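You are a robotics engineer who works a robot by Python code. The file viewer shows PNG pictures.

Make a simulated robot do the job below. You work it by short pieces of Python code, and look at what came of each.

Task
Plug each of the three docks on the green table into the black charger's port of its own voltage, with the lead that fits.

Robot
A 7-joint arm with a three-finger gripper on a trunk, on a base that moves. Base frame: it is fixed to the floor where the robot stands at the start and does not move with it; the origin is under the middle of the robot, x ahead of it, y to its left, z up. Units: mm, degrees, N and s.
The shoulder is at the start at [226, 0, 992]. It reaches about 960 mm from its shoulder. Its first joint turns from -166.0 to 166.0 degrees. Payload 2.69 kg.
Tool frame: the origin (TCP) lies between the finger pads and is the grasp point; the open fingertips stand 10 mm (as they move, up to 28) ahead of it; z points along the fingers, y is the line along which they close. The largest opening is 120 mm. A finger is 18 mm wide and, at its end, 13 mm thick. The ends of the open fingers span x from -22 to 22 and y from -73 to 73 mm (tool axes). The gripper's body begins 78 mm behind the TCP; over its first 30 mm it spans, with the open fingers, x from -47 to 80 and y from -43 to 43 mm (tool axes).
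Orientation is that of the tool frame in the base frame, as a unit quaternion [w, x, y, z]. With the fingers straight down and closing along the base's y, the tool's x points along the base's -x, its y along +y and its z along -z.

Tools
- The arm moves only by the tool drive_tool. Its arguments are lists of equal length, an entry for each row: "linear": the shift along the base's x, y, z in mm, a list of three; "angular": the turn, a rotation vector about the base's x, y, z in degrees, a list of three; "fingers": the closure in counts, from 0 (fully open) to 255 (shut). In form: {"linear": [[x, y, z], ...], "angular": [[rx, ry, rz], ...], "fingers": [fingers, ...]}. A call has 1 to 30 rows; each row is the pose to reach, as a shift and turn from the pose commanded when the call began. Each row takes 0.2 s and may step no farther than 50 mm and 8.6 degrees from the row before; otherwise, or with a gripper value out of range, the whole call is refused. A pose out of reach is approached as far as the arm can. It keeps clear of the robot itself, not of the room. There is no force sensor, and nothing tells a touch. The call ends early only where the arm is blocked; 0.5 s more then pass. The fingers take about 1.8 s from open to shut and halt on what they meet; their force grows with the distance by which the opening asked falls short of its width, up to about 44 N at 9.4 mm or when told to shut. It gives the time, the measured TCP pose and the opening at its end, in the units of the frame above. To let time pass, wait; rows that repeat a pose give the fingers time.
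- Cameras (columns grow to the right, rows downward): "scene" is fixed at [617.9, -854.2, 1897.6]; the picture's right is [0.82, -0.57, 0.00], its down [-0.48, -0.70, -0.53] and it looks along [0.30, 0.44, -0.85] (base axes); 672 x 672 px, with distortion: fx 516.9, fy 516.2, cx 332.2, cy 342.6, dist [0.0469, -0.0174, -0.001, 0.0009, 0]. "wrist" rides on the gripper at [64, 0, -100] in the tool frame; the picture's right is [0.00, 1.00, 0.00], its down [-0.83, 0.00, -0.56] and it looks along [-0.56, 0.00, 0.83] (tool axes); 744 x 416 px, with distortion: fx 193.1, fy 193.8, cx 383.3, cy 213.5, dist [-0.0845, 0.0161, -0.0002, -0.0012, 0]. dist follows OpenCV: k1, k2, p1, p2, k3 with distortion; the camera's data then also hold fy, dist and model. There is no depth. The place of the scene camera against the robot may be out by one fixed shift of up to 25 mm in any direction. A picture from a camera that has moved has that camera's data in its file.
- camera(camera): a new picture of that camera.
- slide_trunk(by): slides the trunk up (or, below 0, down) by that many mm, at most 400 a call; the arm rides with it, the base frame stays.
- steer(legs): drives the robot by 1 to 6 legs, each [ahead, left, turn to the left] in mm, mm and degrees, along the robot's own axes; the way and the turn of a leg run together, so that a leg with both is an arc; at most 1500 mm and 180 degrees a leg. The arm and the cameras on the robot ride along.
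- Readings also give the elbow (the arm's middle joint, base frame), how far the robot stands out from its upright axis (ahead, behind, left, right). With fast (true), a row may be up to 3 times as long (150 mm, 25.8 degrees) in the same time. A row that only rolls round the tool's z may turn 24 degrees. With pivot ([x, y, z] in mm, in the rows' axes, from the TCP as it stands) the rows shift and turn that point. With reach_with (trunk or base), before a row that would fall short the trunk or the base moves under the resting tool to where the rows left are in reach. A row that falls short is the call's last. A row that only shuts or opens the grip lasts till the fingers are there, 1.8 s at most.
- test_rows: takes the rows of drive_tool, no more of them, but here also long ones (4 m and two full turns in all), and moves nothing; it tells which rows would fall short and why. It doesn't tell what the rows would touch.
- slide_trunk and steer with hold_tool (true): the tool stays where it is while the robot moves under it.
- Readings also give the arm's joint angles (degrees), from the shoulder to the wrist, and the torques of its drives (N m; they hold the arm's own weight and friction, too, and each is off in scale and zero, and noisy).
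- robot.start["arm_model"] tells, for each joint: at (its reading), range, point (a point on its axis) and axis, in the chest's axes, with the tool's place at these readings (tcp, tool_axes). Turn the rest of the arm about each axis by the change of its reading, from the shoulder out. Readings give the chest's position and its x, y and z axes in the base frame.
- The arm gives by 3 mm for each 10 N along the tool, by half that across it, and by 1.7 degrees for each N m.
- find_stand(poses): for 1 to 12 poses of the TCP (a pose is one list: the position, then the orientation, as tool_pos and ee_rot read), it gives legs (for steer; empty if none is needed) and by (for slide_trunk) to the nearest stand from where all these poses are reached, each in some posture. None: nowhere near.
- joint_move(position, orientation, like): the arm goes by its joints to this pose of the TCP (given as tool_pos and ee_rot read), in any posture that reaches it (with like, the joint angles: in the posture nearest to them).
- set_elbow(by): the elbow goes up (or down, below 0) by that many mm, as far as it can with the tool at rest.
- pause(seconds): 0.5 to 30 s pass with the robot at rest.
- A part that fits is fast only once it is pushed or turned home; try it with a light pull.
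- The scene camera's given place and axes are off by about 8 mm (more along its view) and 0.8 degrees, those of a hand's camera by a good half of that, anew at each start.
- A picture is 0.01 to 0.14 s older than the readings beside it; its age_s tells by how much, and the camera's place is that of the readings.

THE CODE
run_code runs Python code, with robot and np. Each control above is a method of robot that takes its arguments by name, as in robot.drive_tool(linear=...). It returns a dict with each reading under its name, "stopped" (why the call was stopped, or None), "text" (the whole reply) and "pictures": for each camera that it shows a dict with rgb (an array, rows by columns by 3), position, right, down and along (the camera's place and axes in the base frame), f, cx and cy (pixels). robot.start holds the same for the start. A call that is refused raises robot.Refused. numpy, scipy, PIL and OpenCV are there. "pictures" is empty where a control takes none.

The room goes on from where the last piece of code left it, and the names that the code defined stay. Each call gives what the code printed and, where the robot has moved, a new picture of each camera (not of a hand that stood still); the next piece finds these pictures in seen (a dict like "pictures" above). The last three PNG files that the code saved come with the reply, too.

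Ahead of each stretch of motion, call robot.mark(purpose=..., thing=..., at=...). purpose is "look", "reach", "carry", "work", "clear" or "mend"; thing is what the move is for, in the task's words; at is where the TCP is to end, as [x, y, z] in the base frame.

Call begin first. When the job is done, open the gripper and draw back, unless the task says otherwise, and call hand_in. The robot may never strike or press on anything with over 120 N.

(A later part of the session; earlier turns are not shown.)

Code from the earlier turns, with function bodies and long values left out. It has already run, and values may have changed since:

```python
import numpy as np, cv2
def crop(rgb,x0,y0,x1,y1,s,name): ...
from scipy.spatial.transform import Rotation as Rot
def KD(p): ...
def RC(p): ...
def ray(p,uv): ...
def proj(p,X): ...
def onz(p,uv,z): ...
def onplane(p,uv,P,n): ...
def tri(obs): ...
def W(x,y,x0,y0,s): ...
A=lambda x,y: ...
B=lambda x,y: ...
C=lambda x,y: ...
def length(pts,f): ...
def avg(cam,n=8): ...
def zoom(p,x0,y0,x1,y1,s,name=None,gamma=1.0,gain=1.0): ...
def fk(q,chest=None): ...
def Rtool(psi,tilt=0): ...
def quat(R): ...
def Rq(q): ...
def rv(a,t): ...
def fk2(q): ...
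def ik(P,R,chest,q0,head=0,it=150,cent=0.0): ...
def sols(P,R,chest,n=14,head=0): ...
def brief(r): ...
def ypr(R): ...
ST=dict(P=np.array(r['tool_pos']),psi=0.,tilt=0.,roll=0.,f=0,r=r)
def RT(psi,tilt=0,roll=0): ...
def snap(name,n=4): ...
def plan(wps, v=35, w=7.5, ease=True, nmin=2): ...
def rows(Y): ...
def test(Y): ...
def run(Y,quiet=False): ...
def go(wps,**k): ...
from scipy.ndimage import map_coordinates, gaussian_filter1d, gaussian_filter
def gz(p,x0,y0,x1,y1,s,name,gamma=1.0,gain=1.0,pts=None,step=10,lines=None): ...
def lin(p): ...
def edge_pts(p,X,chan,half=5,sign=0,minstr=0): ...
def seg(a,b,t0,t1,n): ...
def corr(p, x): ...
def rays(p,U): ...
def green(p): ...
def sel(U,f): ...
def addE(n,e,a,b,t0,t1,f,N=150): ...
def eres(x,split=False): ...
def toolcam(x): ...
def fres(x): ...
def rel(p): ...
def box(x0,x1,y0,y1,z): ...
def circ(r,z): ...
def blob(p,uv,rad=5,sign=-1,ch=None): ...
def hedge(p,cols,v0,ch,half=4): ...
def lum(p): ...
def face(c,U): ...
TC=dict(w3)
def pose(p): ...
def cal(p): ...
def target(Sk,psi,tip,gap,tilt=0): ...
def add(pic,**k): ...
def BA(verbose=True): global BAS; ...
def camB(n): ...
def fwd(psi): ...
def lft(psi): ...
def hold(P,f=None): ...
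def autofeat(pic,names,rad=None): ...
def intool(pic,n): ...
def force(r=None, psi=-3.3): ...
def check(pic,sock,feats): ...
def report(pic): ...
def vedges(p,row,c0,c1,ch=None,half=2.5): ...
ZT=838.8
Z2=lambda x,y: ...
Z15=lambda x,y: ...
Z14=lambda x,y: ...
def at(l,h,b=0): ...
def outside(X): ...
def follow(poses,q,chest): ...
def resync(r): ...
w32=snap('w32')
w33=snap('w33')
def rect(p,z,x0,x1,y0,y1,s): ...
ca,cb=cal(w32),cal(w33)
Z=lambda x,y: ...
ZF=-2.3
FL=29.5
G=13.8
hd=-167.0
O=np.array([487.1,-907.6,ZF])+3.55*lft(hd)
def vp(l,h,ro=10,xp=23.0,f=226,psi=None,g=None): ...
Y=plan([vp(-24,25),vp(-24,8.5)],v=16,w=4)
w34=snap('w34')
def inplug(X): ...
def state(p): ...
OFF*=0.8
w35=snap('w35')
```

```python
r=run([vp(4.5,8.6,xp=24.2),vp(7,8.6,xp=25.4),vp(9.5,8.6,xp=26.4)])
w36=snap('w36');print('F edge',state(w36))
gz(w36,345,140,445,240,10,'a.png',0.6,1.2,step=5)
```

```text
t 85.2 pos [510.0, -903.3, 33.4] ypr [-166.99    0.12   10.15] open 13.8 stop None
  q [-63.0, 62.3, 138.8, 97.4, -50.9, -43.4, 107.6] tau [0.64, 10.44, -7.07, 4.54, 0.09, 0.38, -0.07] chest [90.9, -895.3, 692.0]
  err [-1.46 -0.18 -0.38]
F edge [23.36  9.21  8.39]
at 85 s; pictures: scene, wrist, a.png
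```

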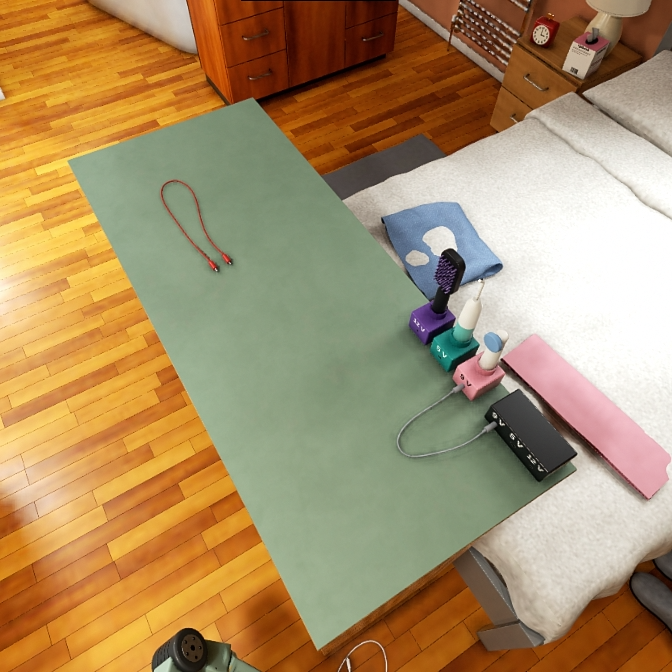

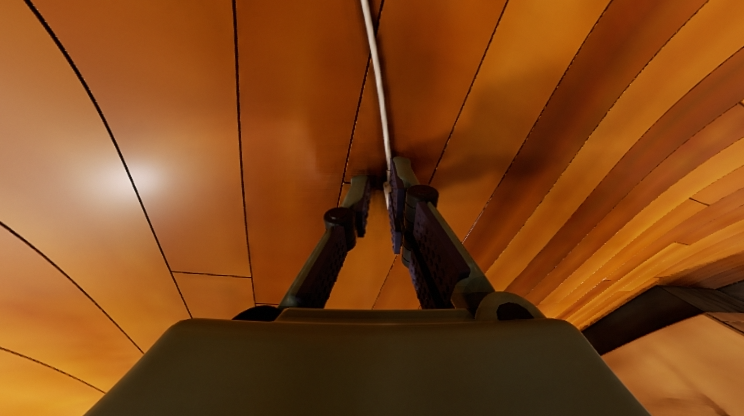

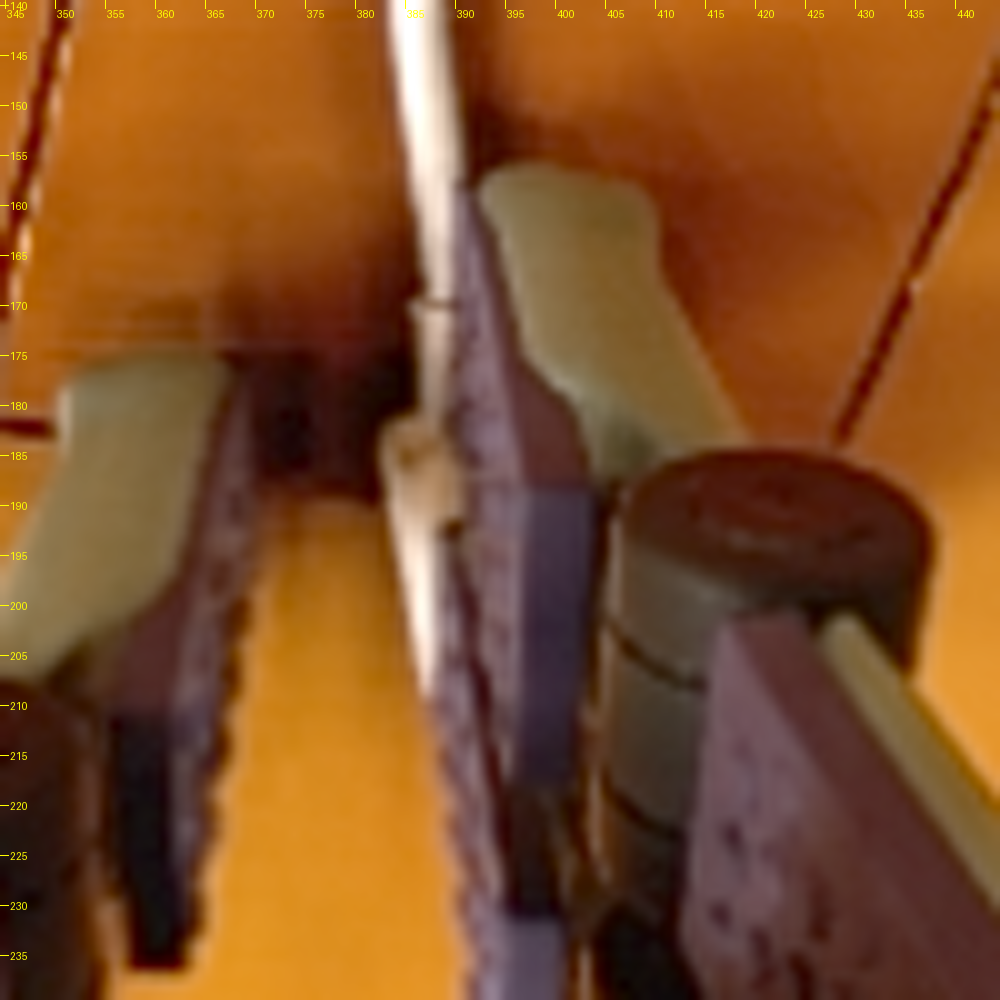

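```python
c=cal(w36);Pm,Rp=pose(w36)
Xr=onz(c,(382.4,186.0),ZF+6.5);Xf=onz(c,(386.3,209),ZF+6.5);print(inplug(Xr),inplug(Xf),Rp.T@(Xr-Pm),Rp.T@(Xf-Pm))
h2=np.degrees(np.arctan2(*(Xf-Xr)[1::-1]));print(h2)
hd=-160.5;O=Xr+25.3*fwd(hd);O[2]=ZF
print('now',state(w36));OFF=pose(w36)[0]-ST['P'];print(OFF)
s_=state(w36)
r=run([vp(s_[1]+2,8.3,xp=23.3,psi=-165),vp(s_[1]+4.2,8.3,xp=23.3,psi=-162.5),vp(10.3,8.2,xp=23.3)])
w37=snap('w37');print('F edge',state(w37),ypr(pose(w37)[1]))
gz(w37,355,155,410,235,13,'a.png',0.7,1.1,step=5)
```

```text
[21.96  4.22  6.5 ] [1.03 7.6  6.5 ] [-1.39  1.66 30.49] [-22.32   5.01  31.14]
-157.82020370147788
now [26.12  5.11  8.39]
[-1.35  0.02  0.15]
t 86.2 pos [508.1, -910.0, 34.7] ypr [-160.61    0.25   10.31] open 13.8 stop None
  q [-65.2, 60.1, 138.0, 98.3, -47.4, -45.4, 101.0] tau [0.17, 10.35, -6.35, 5.28, 0.05, 0.23, -0.05] chest [90.9, -895.3, 692.0]
  err [-1.08 -0.6   1.09]
F edge [23.51 11.36  8.38] [-160.66    0.22   10.32]
at 86 s; pictures: scene, wrist, a.png
```

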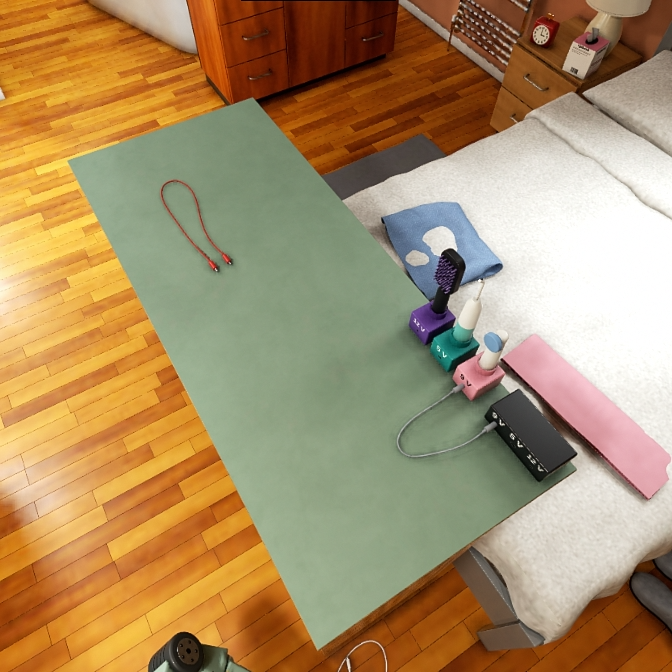

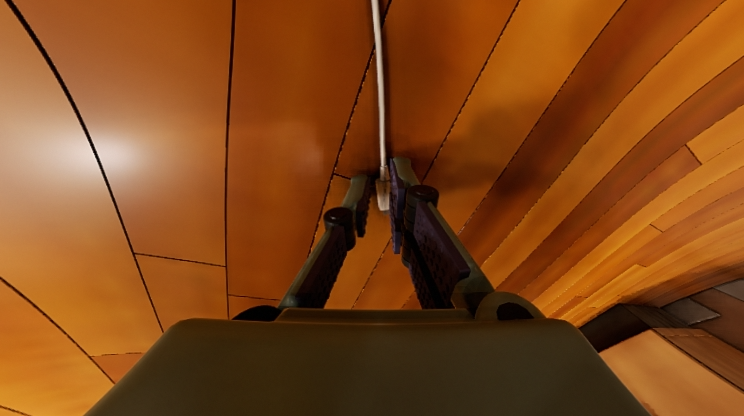

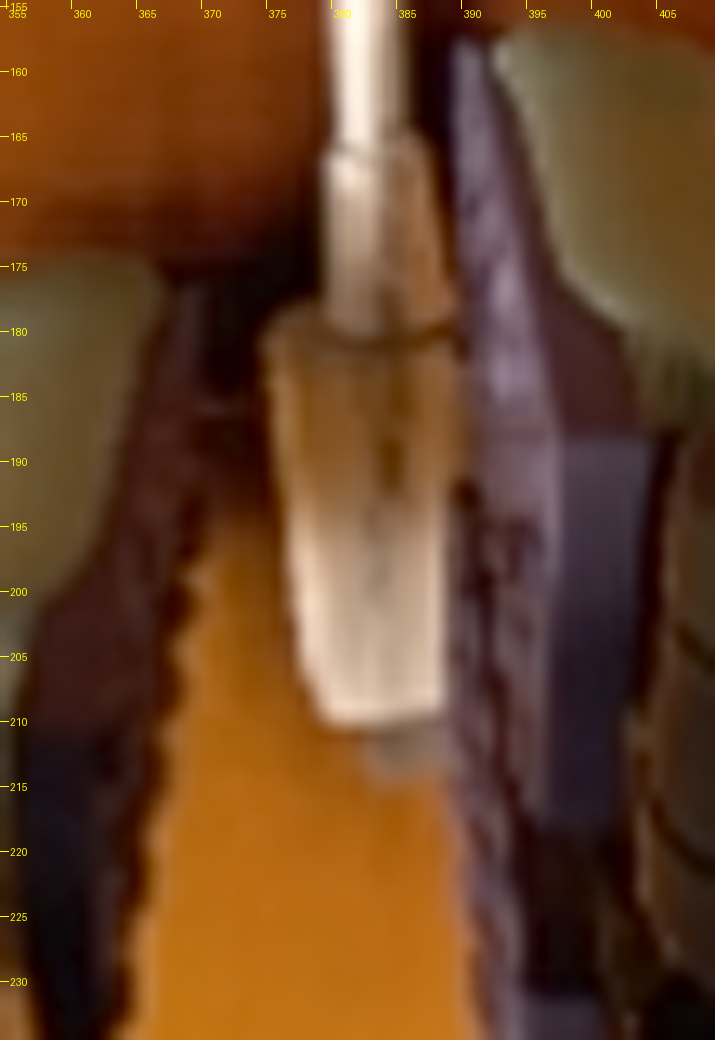

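```python
c=cal(w37);Pm,Rp=pose(w37)
Xr=onz(c,(375.1,181.5),ZF+6.5);Xf=onz(c,(378.5,209.5),ZF+6.5);Xff=onz(c,(383,210.3),ZF+7.2);print(Rp.T@(Xr-Pm),Rp.T@(Xf-Pm),Rp.T@(Xff-Pm),inplug(Xr),inplug(Xf))
h2=np.degrees(np.arctan2(*(Xf-Xr)[1::-1]));print(h2)
hd=h2-0.5;O=Xf+((Xff-Xf)@fwd(hd))*fwd(hd);O[2]=ZF
s_=state(w37);print('now',s_);OFF=pose(w37)[0]-ST['P'];print(OFF)
Y=[vp(s_[1]+1,8.1,xp=23.2,psi=hd-2),vp(11.5,7.8,xp=23.2),vp(13.8,7.6,xp=23.2),vp(15.5,7.0,xp=23.2),vp(16,4.8,ro=6.5,xp=23.2),vp(16,2.8,ro=2.5,xp=23.2),vp(16,1.2,ro=0,xp=23.2)]
r=run(Y)
w38=snap('w38');print('F edge',state(w38),ypr(pose(w38)[1]))
gz(w38,355,155,410,235,13,'a.png',0.7,1.1,step=5)
```

```text
[ 2.72 -3.76 29.46] [-22.13  -1.34  30.  ] [-22.84   2.32  29.96] [26.25  0.87  6.5 ] [1.4  3.28 6.5 ]
-154.9679469372379
now [22.35  9.98  8.38]
[-0.72 -0.71  0.26]
t 88.3 pos [512.1, -919.4, 27.2] ypr [-155.29    0.25    0.06] open 14.4 stop None
  q [-59.1, 55.7, 133.4, 95.5, -44.6, -59.1, 92.0] tau [0.45, 9.43, -6.45, 5.12, -0.01, 0.09, -0.09] chest [90.8, -895.2, 692.3]
  err [-1.38  0.27 -0.94]
F edge [22.81 15.08  0.14] [-155.36    0.23    0.06]
at 88 s; pictures: scene, wrist, a.png
```

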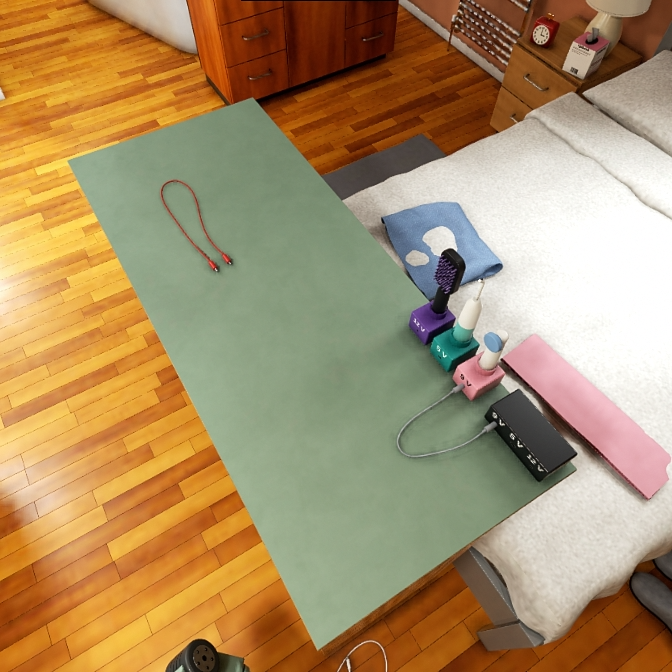

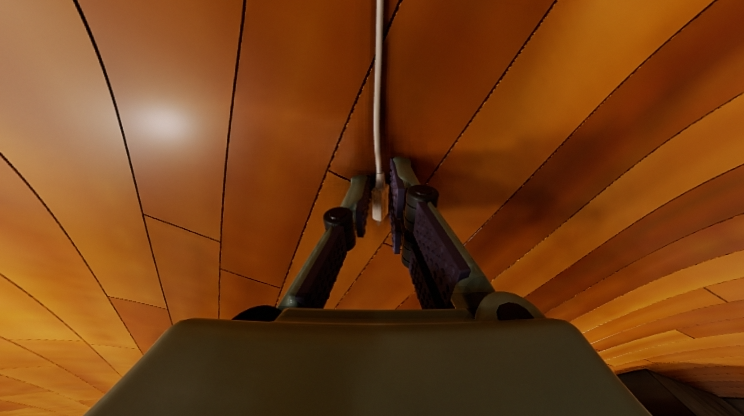

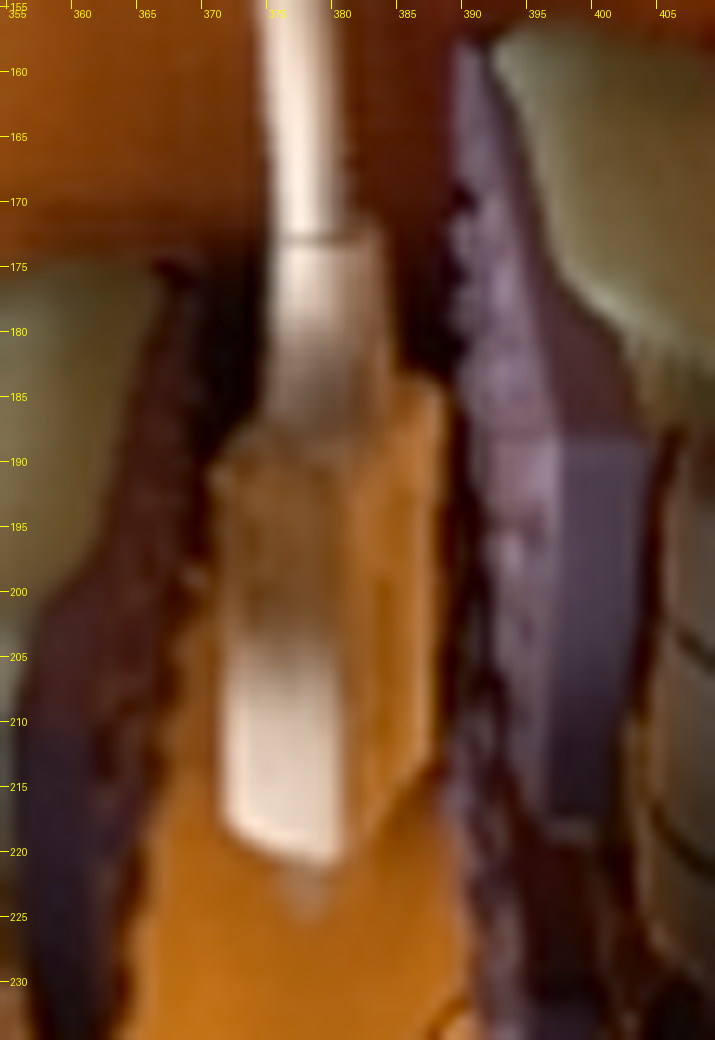

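```python
P=ST['P'].copy()
r=run([hold(P+[0,0,0.3],218),hold(P+[0,0,0.6],236),hold(P+[0,0,0.6],236)])
w39=snap('w39');print('F edge',state(w39),ypr(pose(w39)[1]))
gz(w39,355,155,410,235,13,'a.png',0.7,1.1,step=5)
```

```text
t 89.7 pos [511.8, -920.2, 29.4] ypr [-155.29    0.25    0.06] open 13.9 stop None
  q [-59.1, 55.8, 133.4, 95.6, -44.5, -59.3, 91.8] tau [0.99, 9.38, -6.6, 5.74, 0.08, 0.11, 0.0] chest [90.9, -895.3, 692.5]
  err [-1.68 -0.53  0.66]
F edge [22.86 15.11  1.86] [-155.35    0.2    -0.01]
at 90 s; pictures: scene, wrist, a.png
```

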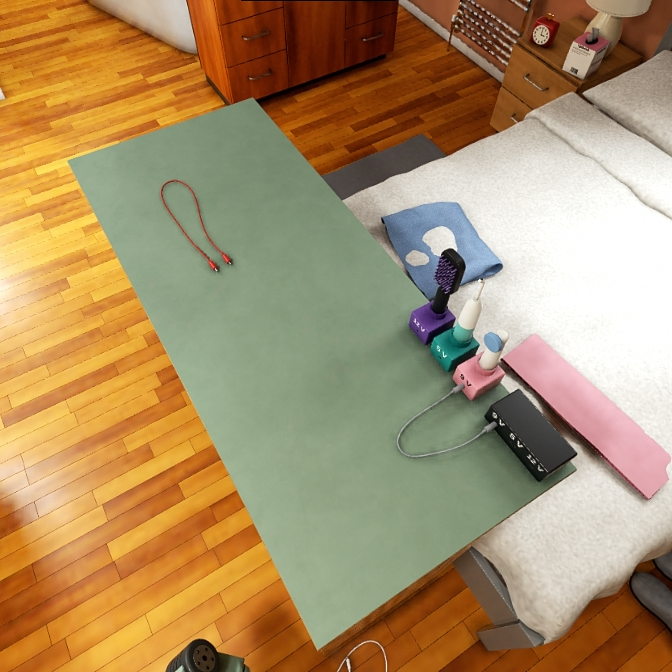

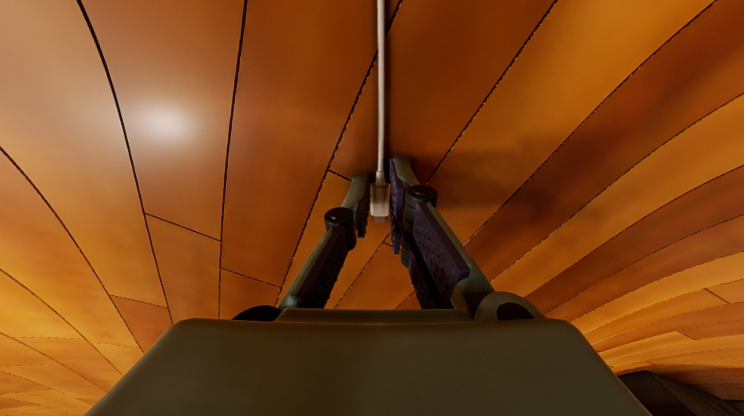

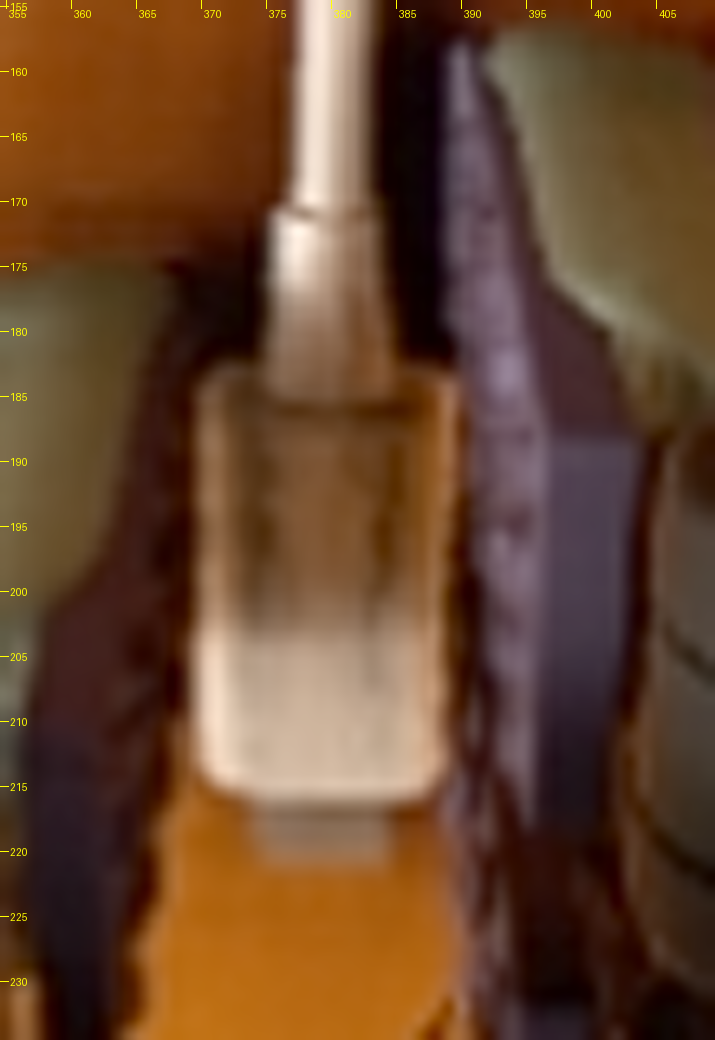

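```python
ZC_C=(pose(w39)[0][2]*0.5+0.5*(pose(w38)[0][2]+0.6))-ZF-3.5;print('plug axis z in tool',ZC_C)
robot.mark(purpose='mend',thing='white lead: lift it back to the table',at=[690,-905,1040])
r=go([[512,-935,90,-155.3,0,0,237]],v=22)
r=robot.slide_trunk(by=335);ST['P']=ST['P']+[0,0,335];ST['r']=r;print(np.array(r['tool_pos'])-ST['P'])
Y=plan([[515,-950,640,-120,0,0,237],[545,-950,900,-60,0,0,237],[620,-935,1010,-20,0,0,237],[690,-905,1040,10,0,0,237]],v=38,w=7);print(len(Y));test(Y)
r=run(Y)
w40=snap('w40')
gz(w40,355,155,410,235,13,'a.png',0.9,1.0,step=5)
```

```text
plug axis z in tool 27.29764574895925
t 90.8 pos [511.7, -935.8, 88.2] ypr [-155.29    0.25    0.06] open 13.9 stop None
  q [-59.4, 60.0, 130.6, 106.0, -46.2, -66.2, 87.8] tau [0.98, 9.79, -7.12, 5.59, -0.07, 0.18, 0.02] chest [90.9, -895.3, 692.4]
  err [-0.3 -0.8 -1.8]
[-1.  -2.4 -2.4]
26
every row is in reach
t 101.1 pos [689.2, -908.0, 1040.5] ypr [9.98 0.26 0.32] open 14.3 stop None
  q [-48.8, 113.8, 75.5, 90.4, -114.3, -103.2, -57.4] tau [-0.04, 15.99, -9.81, -2.51, 0.09, 0.03, 0.07] chest [90.1, -895.6, 1027.0]
  err [-0.8 -3.   0.5]
at 101 s; pictures: scene, wrist, a.png
```

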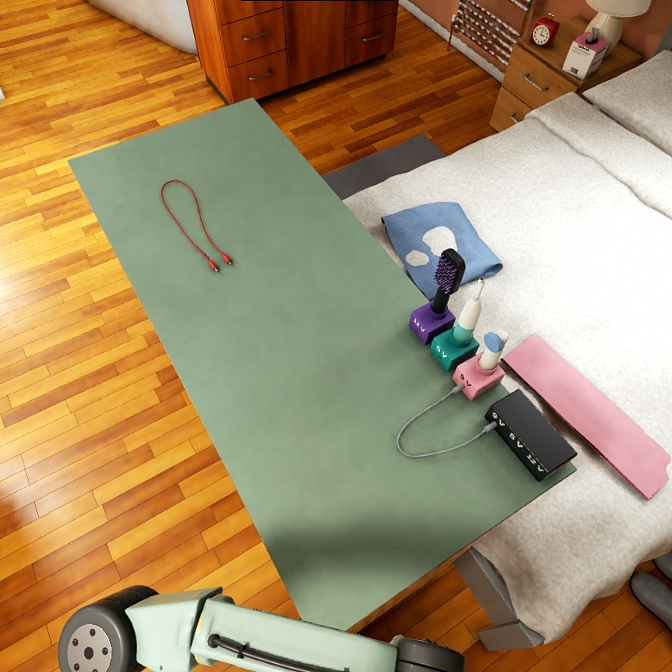

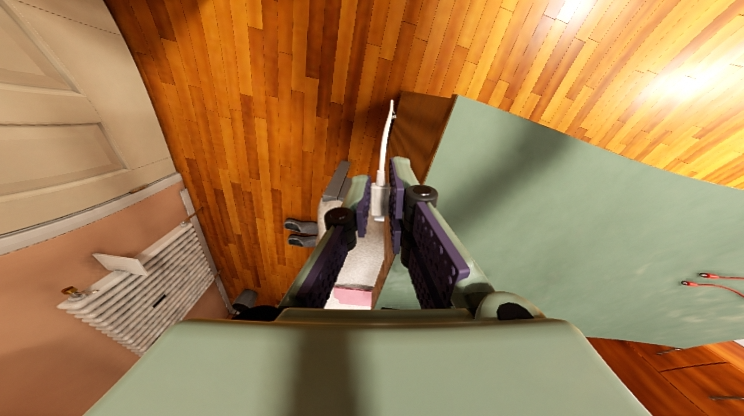

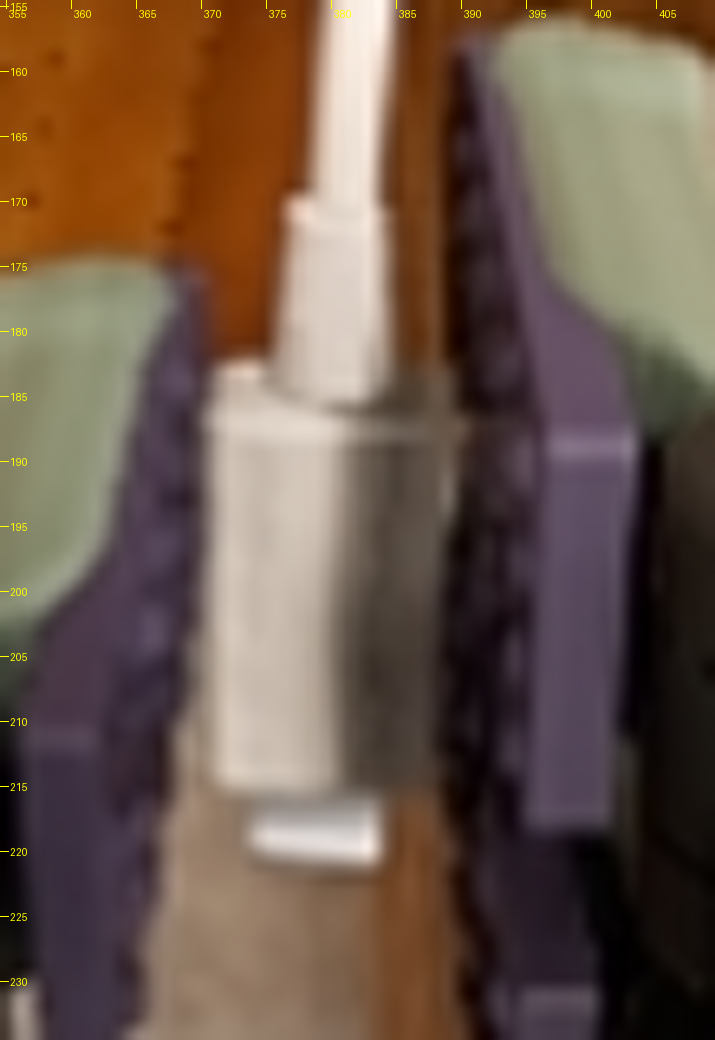

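```python
robot.mark(purpose='carry',thing='white lead, small plug to the teal 5 V dock',at=[1006,-503,1040])
r=robot.steer(legs=[[318,403,0]]);print(r['text']);resync(r)
w41=snap('w41')
```

```text
time_s: 105.0
tool_pos: [1007.5, -503.1, 1040.2]
ee_rot: [0.002, -0.084, 0.996, 0.002]
opening: 14.3
joint angles: [-48.8, 113.8, 75.5, 90.4, -114.3, -103.2, -57.3]
joint torques: [0.07, 15.94, -9.62, -2.78, 0.18, 0.06, -0.04]
elbow: [752.7, -269.6, 1177.8]
trunk travel left (down, up): [-603.0, 10.0]
robot x, y, heading: [282.2, -489.9, -0.3]
stands out: [776.0, 306.0, 306.0, 306.0]
chest position: [410.7, -489.5, 1025.6]
chest axes: [[1.0, -0.0055, 0.0003], [0.0055, 1.0, 0.0003], [-0.0003, -0.0002, 1.0]]
at 105 s; pictures: scene, wrist
```

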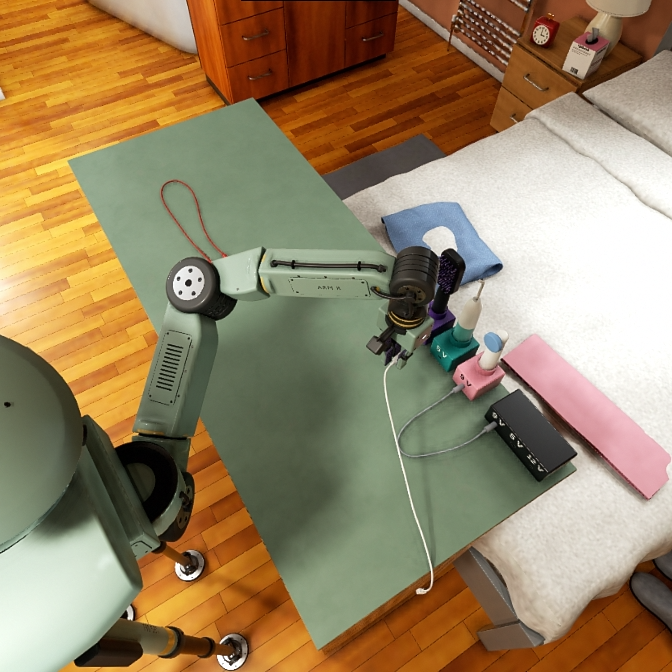

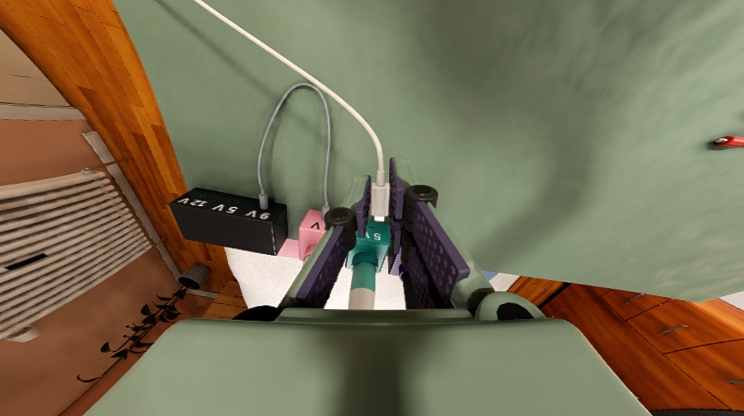

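```python
robot.mark(purpose='mend',thing='white lead: draw its other end onto the table',at=[800,-130,960])
Y=plan([[900,-330,1040,35,0,0,237],[800,-130,960,60,0,0,237]],v=26,w=6);print(len(Y));test(Y)
r=run(Y)
s8=avg('scene',4);gz(s8,330,480,470,620,7,'a.png',1.0)
```

```text
19
every row is in reach
t 109.3 pos [800.2, -132.0, 959.9] ypr [59.75 -0.04  0.16] open 14.3 stop None
  q [-106.5, 104.6, 75.6, 105.4, -108.1, -99.7, -62.5] tau [0.34, 14.32, -10.48, -1.88, 0.14, 0.1, 0.02] chest [411.1, -489.1, 1025.5]
  err [ 0.2 -2.  -0.1]
at 109 s; pictures: scene, wrist, a.png
```

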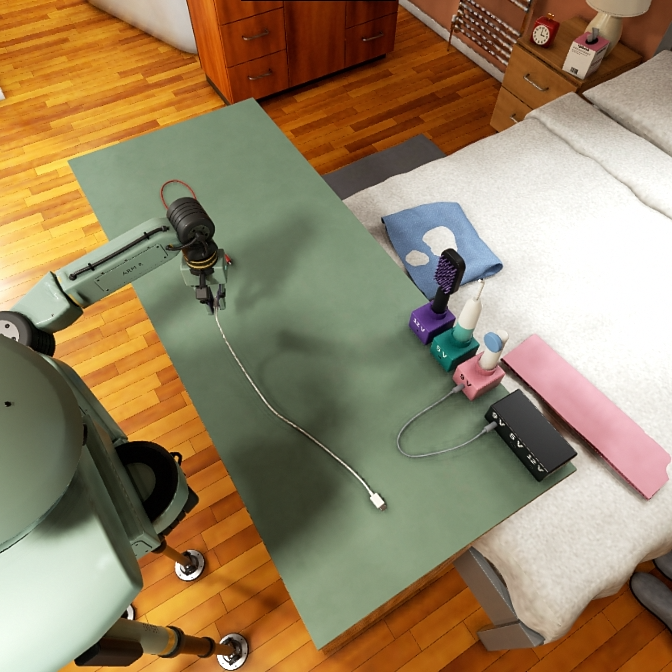

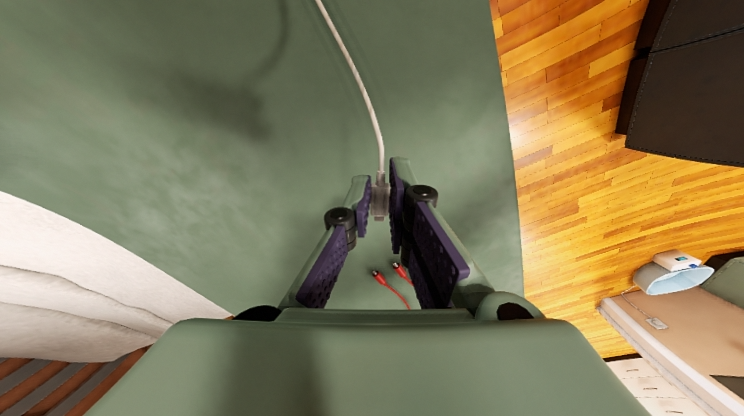

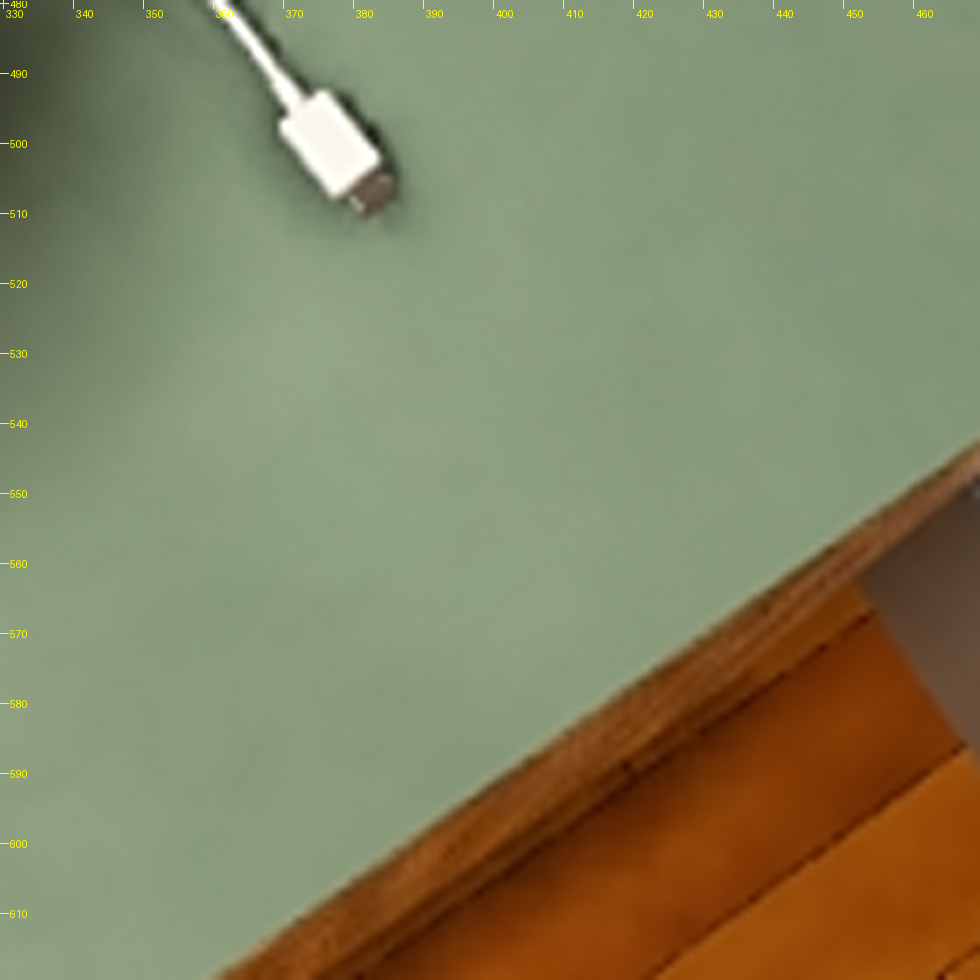

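```python
print(onz(s8,(376.5,500),ZT+4))
PSI=-3.4;d=fwd(PSI)
tipC=np.array([-31,-0.8,27.3])
Q=BAS['X']['teal']-28*d-RT(-2.5)@tipC;print(Q)
robot.mark(purpose='carry',thing='white lead, small plug to the teal 5 V dock',at=Q.tolist())
Y=plan([[915,-265,945,20,0,0,237],[1030,-455,910,-2.5,0,0,237],[*Q,-2.5,0,0,237]],v=30,w=6);print(len(Y));test(Y)
r=run(Y)
w42=snap('w42');print(pose(w42)[0],ypr(pose(w42)[1]))
gz(w42,355,165,410,265,11,'a.png',0.9,1.0,step=5)
s8=avg('scene',4);gz(s8,330,460,430,540,9,'b.png',1.0)
```

```text
[ 851.03 -671.64  842.8 ]
[1105.6  -491.19  890.15]
19
every row is in reach
t 113.5 pos [1107.2, -493.0, 889.7] ypr [-2.52 -0.    0.11] open 14.3 stop None
  q [-39.5, 100.0, 87.6, 77.8, -99.2, -94.5, -36.6] tau [0.32, 19.45, -10.5, -0.5, 0.14, 0.1, 0.04] chest [411.0, -489.0, 1026.0]
  err [ 1.6  -1.81 -0.45]
[1107.09 -492.62  889.61] [-2.59  0.01  0.1 ]
at 114 s; pictures: scene, wrist, a.png, b.png
```

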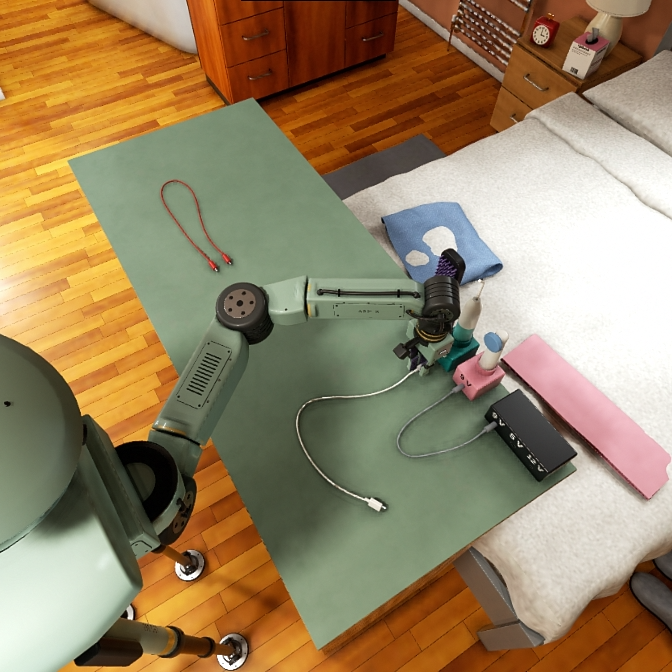

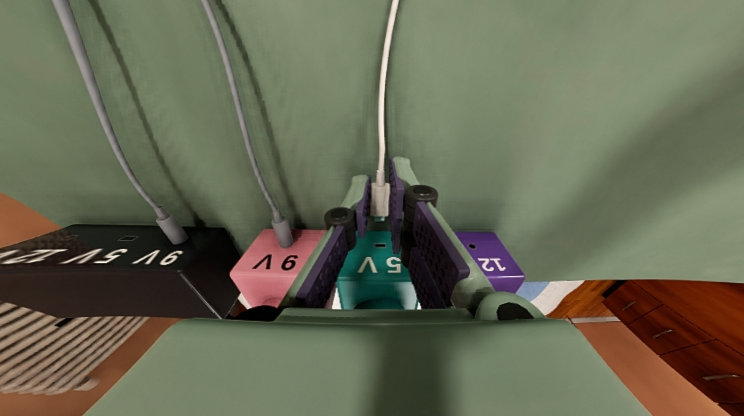

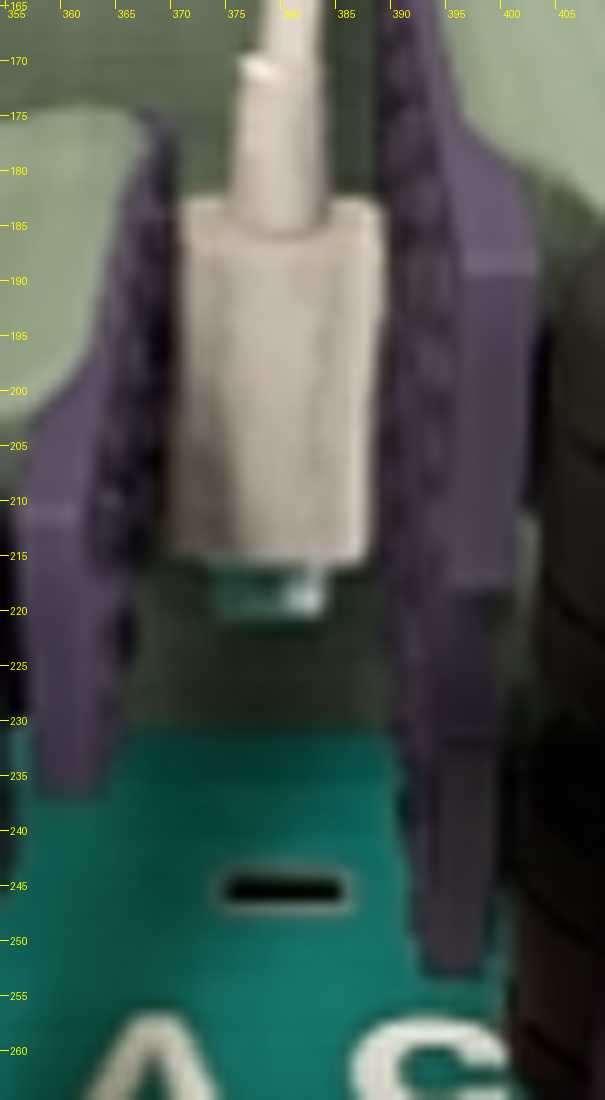

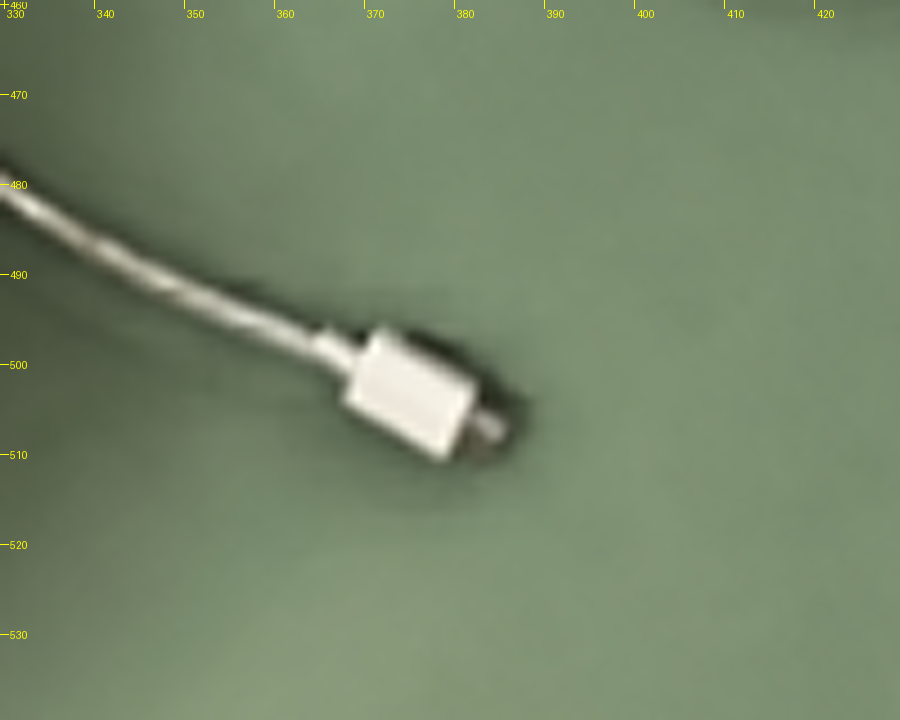

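```python
from scipy.optimize import minimize
def align(pa,pb,z,box,s=1.0):
    ca=cal(pa);cb=cal(pb)
    hpf=lambda v:gaussian_filter(v,1.2)-gaussian_filter(v,4)
    a,Ua=rect(ca,z,*box,s);b,Ub=rect(cb,z,*box,s);m=np.ones(a.shape,bool)
    for U in(Ua,Ub): m&=(U[...,1]>8)&(U[...,1]<290)&(U[...,0]>30)&(U[...,0]<714)&~((U[...,1]>135)&(U[...,0]>262)&(U[...,0]<510))&(np.abs(U[...,0]-370)>45)
    a=hpf(np.log(a+5))
    def cost(x):
        q=dict(cb);q['position']=cb['position']+x[:3];R=Rot.from_rotvec(x[3:]*0.2,degrees=True).as_matrix()@RC(cb);q['right'],q['down'],q['along']=R.T
        b=hpf(np.log(rect(q,z,*box,s)[0]+5));return -np.corrcoef(a[m],b[m])[0,1]
    f=minimize(cost,np.zeros(6),method='Powell',options=dict(xtol=.03,ftol=1e-4,maxfev=260));return f.x,f.fun
x,fu=align(w33,w39,ZF,(430,620,-1080,-760),1.3);print(x,fu,'plug axis z',pose(w39)[0][2]+x[2]-ZF-3.5)
add('w42',**autofeat('w42',['c5','teal','pur']));BA(False);report('w42');print(intool('w42','teal'),BAS['C']['w42'][2]-ST['P'])
for uv,z in[((380.2,187),23.8),((378.9,215.6),23.8),((378.9,220.8),26.1),((370.7,187),23.8),((389.7,187),23.8),((373.7,220),26.5),((384.1,220),26.5)]:print(onz(TC,uv,z))
```

```text
[11.72 -0.15 -1.51 -0.25  0.96  0.36] -0.8354460561511378 plug axis z 26.355884277738063
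c5 [128.87 238.47] [ 0.03 -0.04] [1149.57 -739.58  863.23]
teal [380.36 245.37] [-0.    0.01] [1164.52 -495.16  862.95]
pur [472.16 246.19] [ 0.   -0.07] [1169.84 -410.14  862.76]
[-57.88  -0.02  26.23] [ 1.11 -1.39 -0.95]
[ 1.06  0.07 23.8 ]
[-23.82  -0.92  23.8 ]
[-30.57  -0.97  26.1 ]
[ 1.01 -6.75 23.8 ]
[ 1.13  6.89 23.8 ]
[-30.09  -5.23  26.5 ]
[-30.02   3.28  26.5 ]
at 114 s; pictures: none, as the robot has not moved
```

```python
tipC=np.array([-30.7,-1.05,27.1]);psi=-1.3
off=BAS['C']['w42'][2]-ST['P']
Q=BAS['X']['teal']-2.5*d-RT(psi)@tipC-0.8*off
robot.mark(purpose='carry',thing='white lead, small plug to the teal 5 V dock',at=Q.tolist())
r=go([[*Q,psi,0,0,237]],v=9)
w43=snap('w43');add('w43',**autofeat('w43',['c5','pur']));BA(False);report('w43');print(intool('w43','teal'),force())
gz(w43,355,180,405,255,13,'a.png',0.7,1.2,step=5,pts=proj(camB('w43'),BAS['X']['teal']))
```

```text
t 115.3 pos [1131.3, -491.2, 890.2] ypr [-1.26 -0.    0.  ] open 14.3 stop None
  q [-35.6, 100.1, 88.7, 70.1, -99.1, -94.8, -34.0] tau [0.41, 20.88, -10.1, -1.11, -0.07, -0.07, -0.04] chest [409.2, -489.9, 1027.5]
  err [ 0.83  0.95 -0.61]
c5 [104.48 211.57] [-0.13 -0.06] [1149.65 -739.69  863.1 ]
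pur [476.81 225.01] [-0.07  0.02] [1170.18 -409.49  862.34]
[-33.23  -1.79  28.5 ] [-0.4 -0.1]
at 115 s; pictures: scene, wrist, a.png
```

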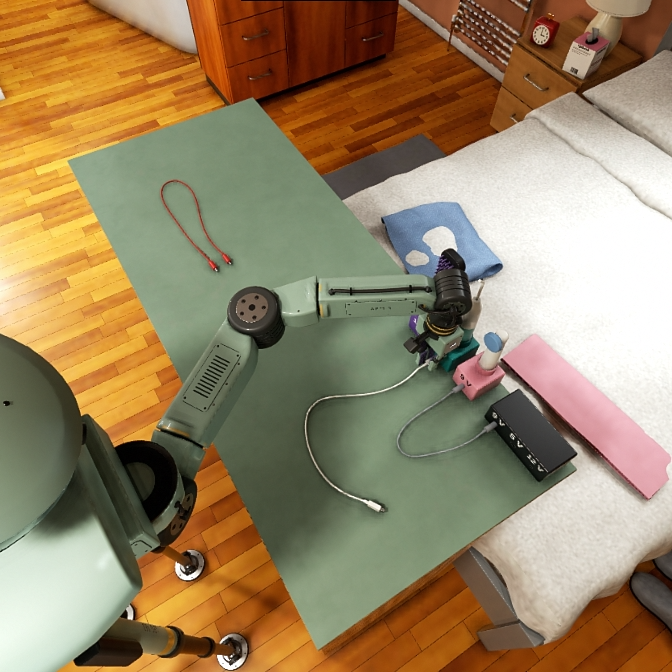

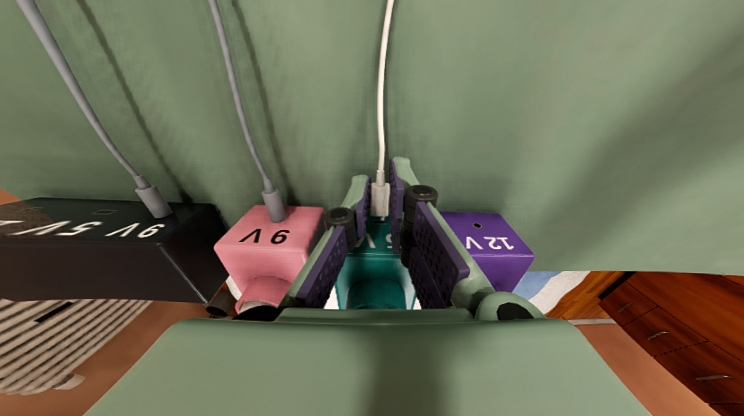

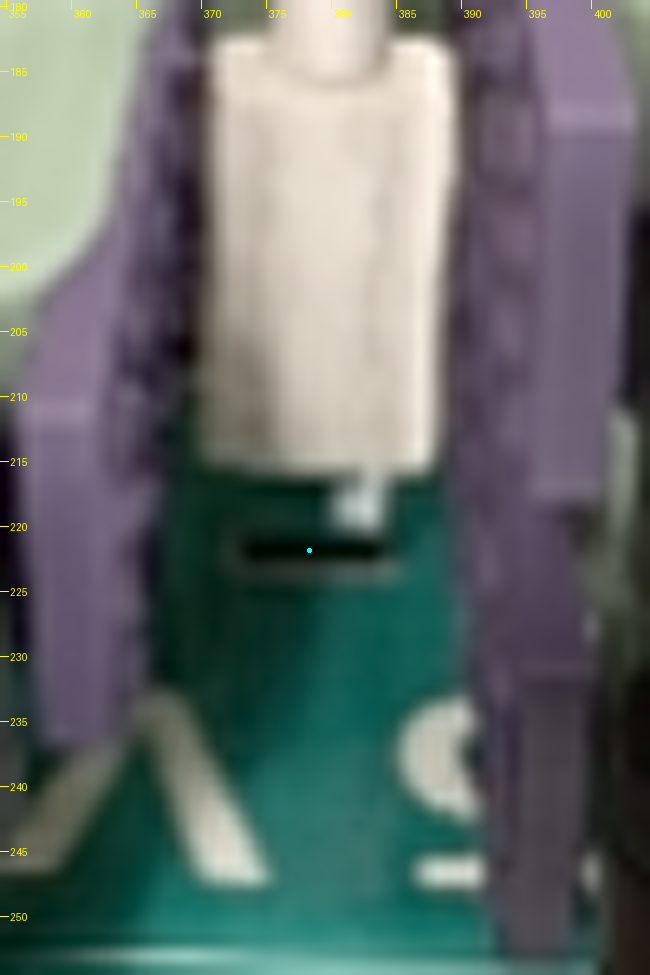

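```python
Q=ST['P']-0.5*lft(PSI)+[0,0,-1.3]
robot.mark(purpose='work',thing='white lead into the teal 5 V dock',at=(Q+9.5*d).tolist())
r=run([hold(Q+k*d) for k in(0.3,1.5,3.5,6)],True)
w44=check('w44','teal',['c5','pur'])
gz(w44,355,180,405,255,13,'a.png',0.7,1.2,step=5,pts=proj(camB('w44'),BAS['X']['teal']))
```

```text
w44 socket in tool [-28.09  -1.56  26.17] force [ 3.1 -0.9] lag -0.35
at 116 s; pictures: scene, wrist, a.png
```

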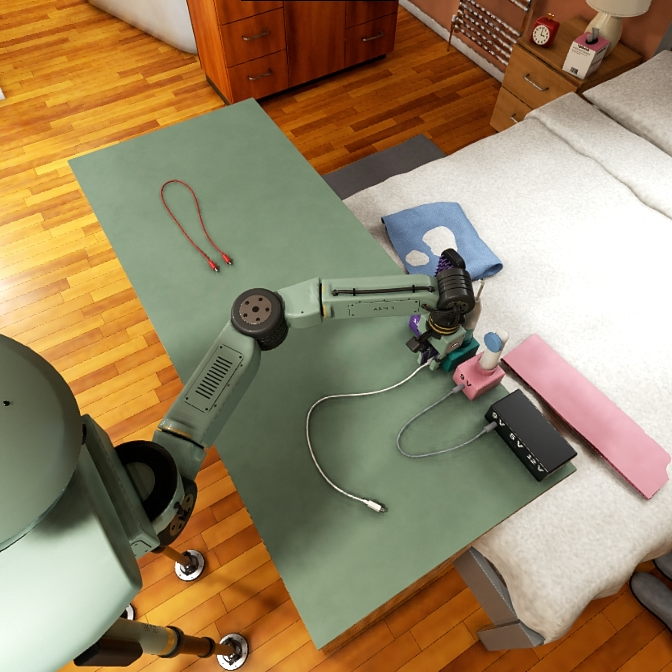

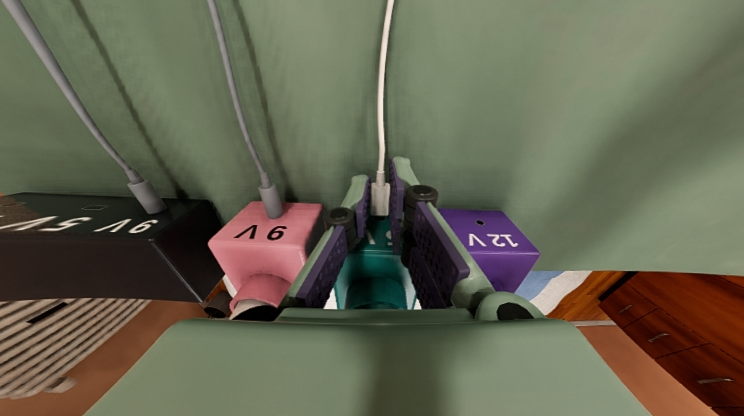

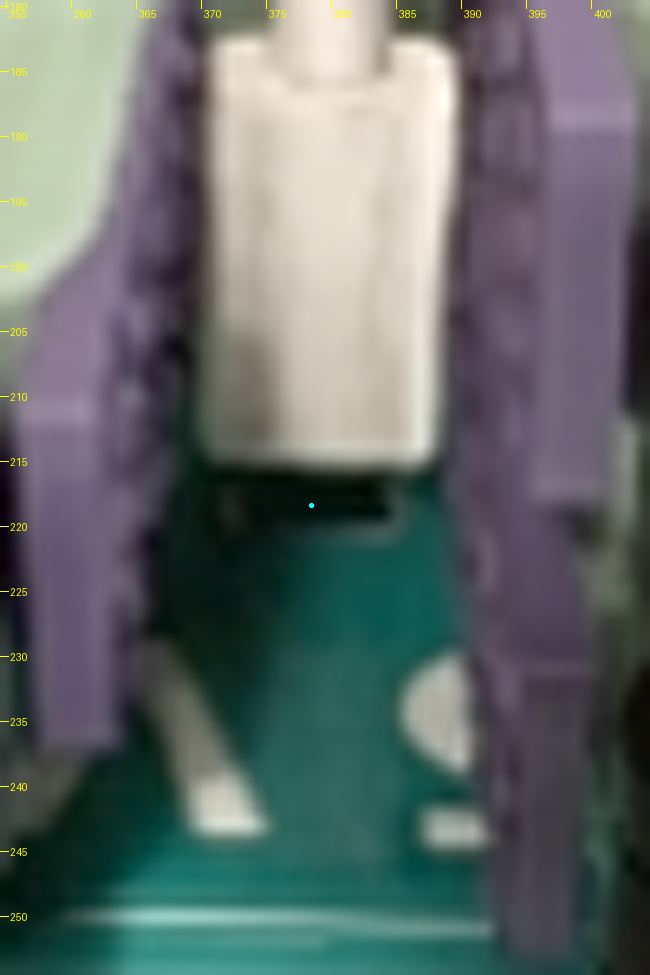

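```python
P=ST['P']+[0,0,0.3]
r=run([hold(P+k*d) for k in(2.5,5,7.5,9.3)],True)
w45=check('w45','teal',['c5','pur'])
gz(w45,355,180,405,255,13,'a.png',0.7,1.2,step=5,pts=proj(camB('w45'),BAS['X']['teal']))
```

```text
w45 socket in tool [-22.6   -0.91  26.16] force [12.7  0.3] lag 3.18
at 117 s; pictures: scene, wrist, a.png
```

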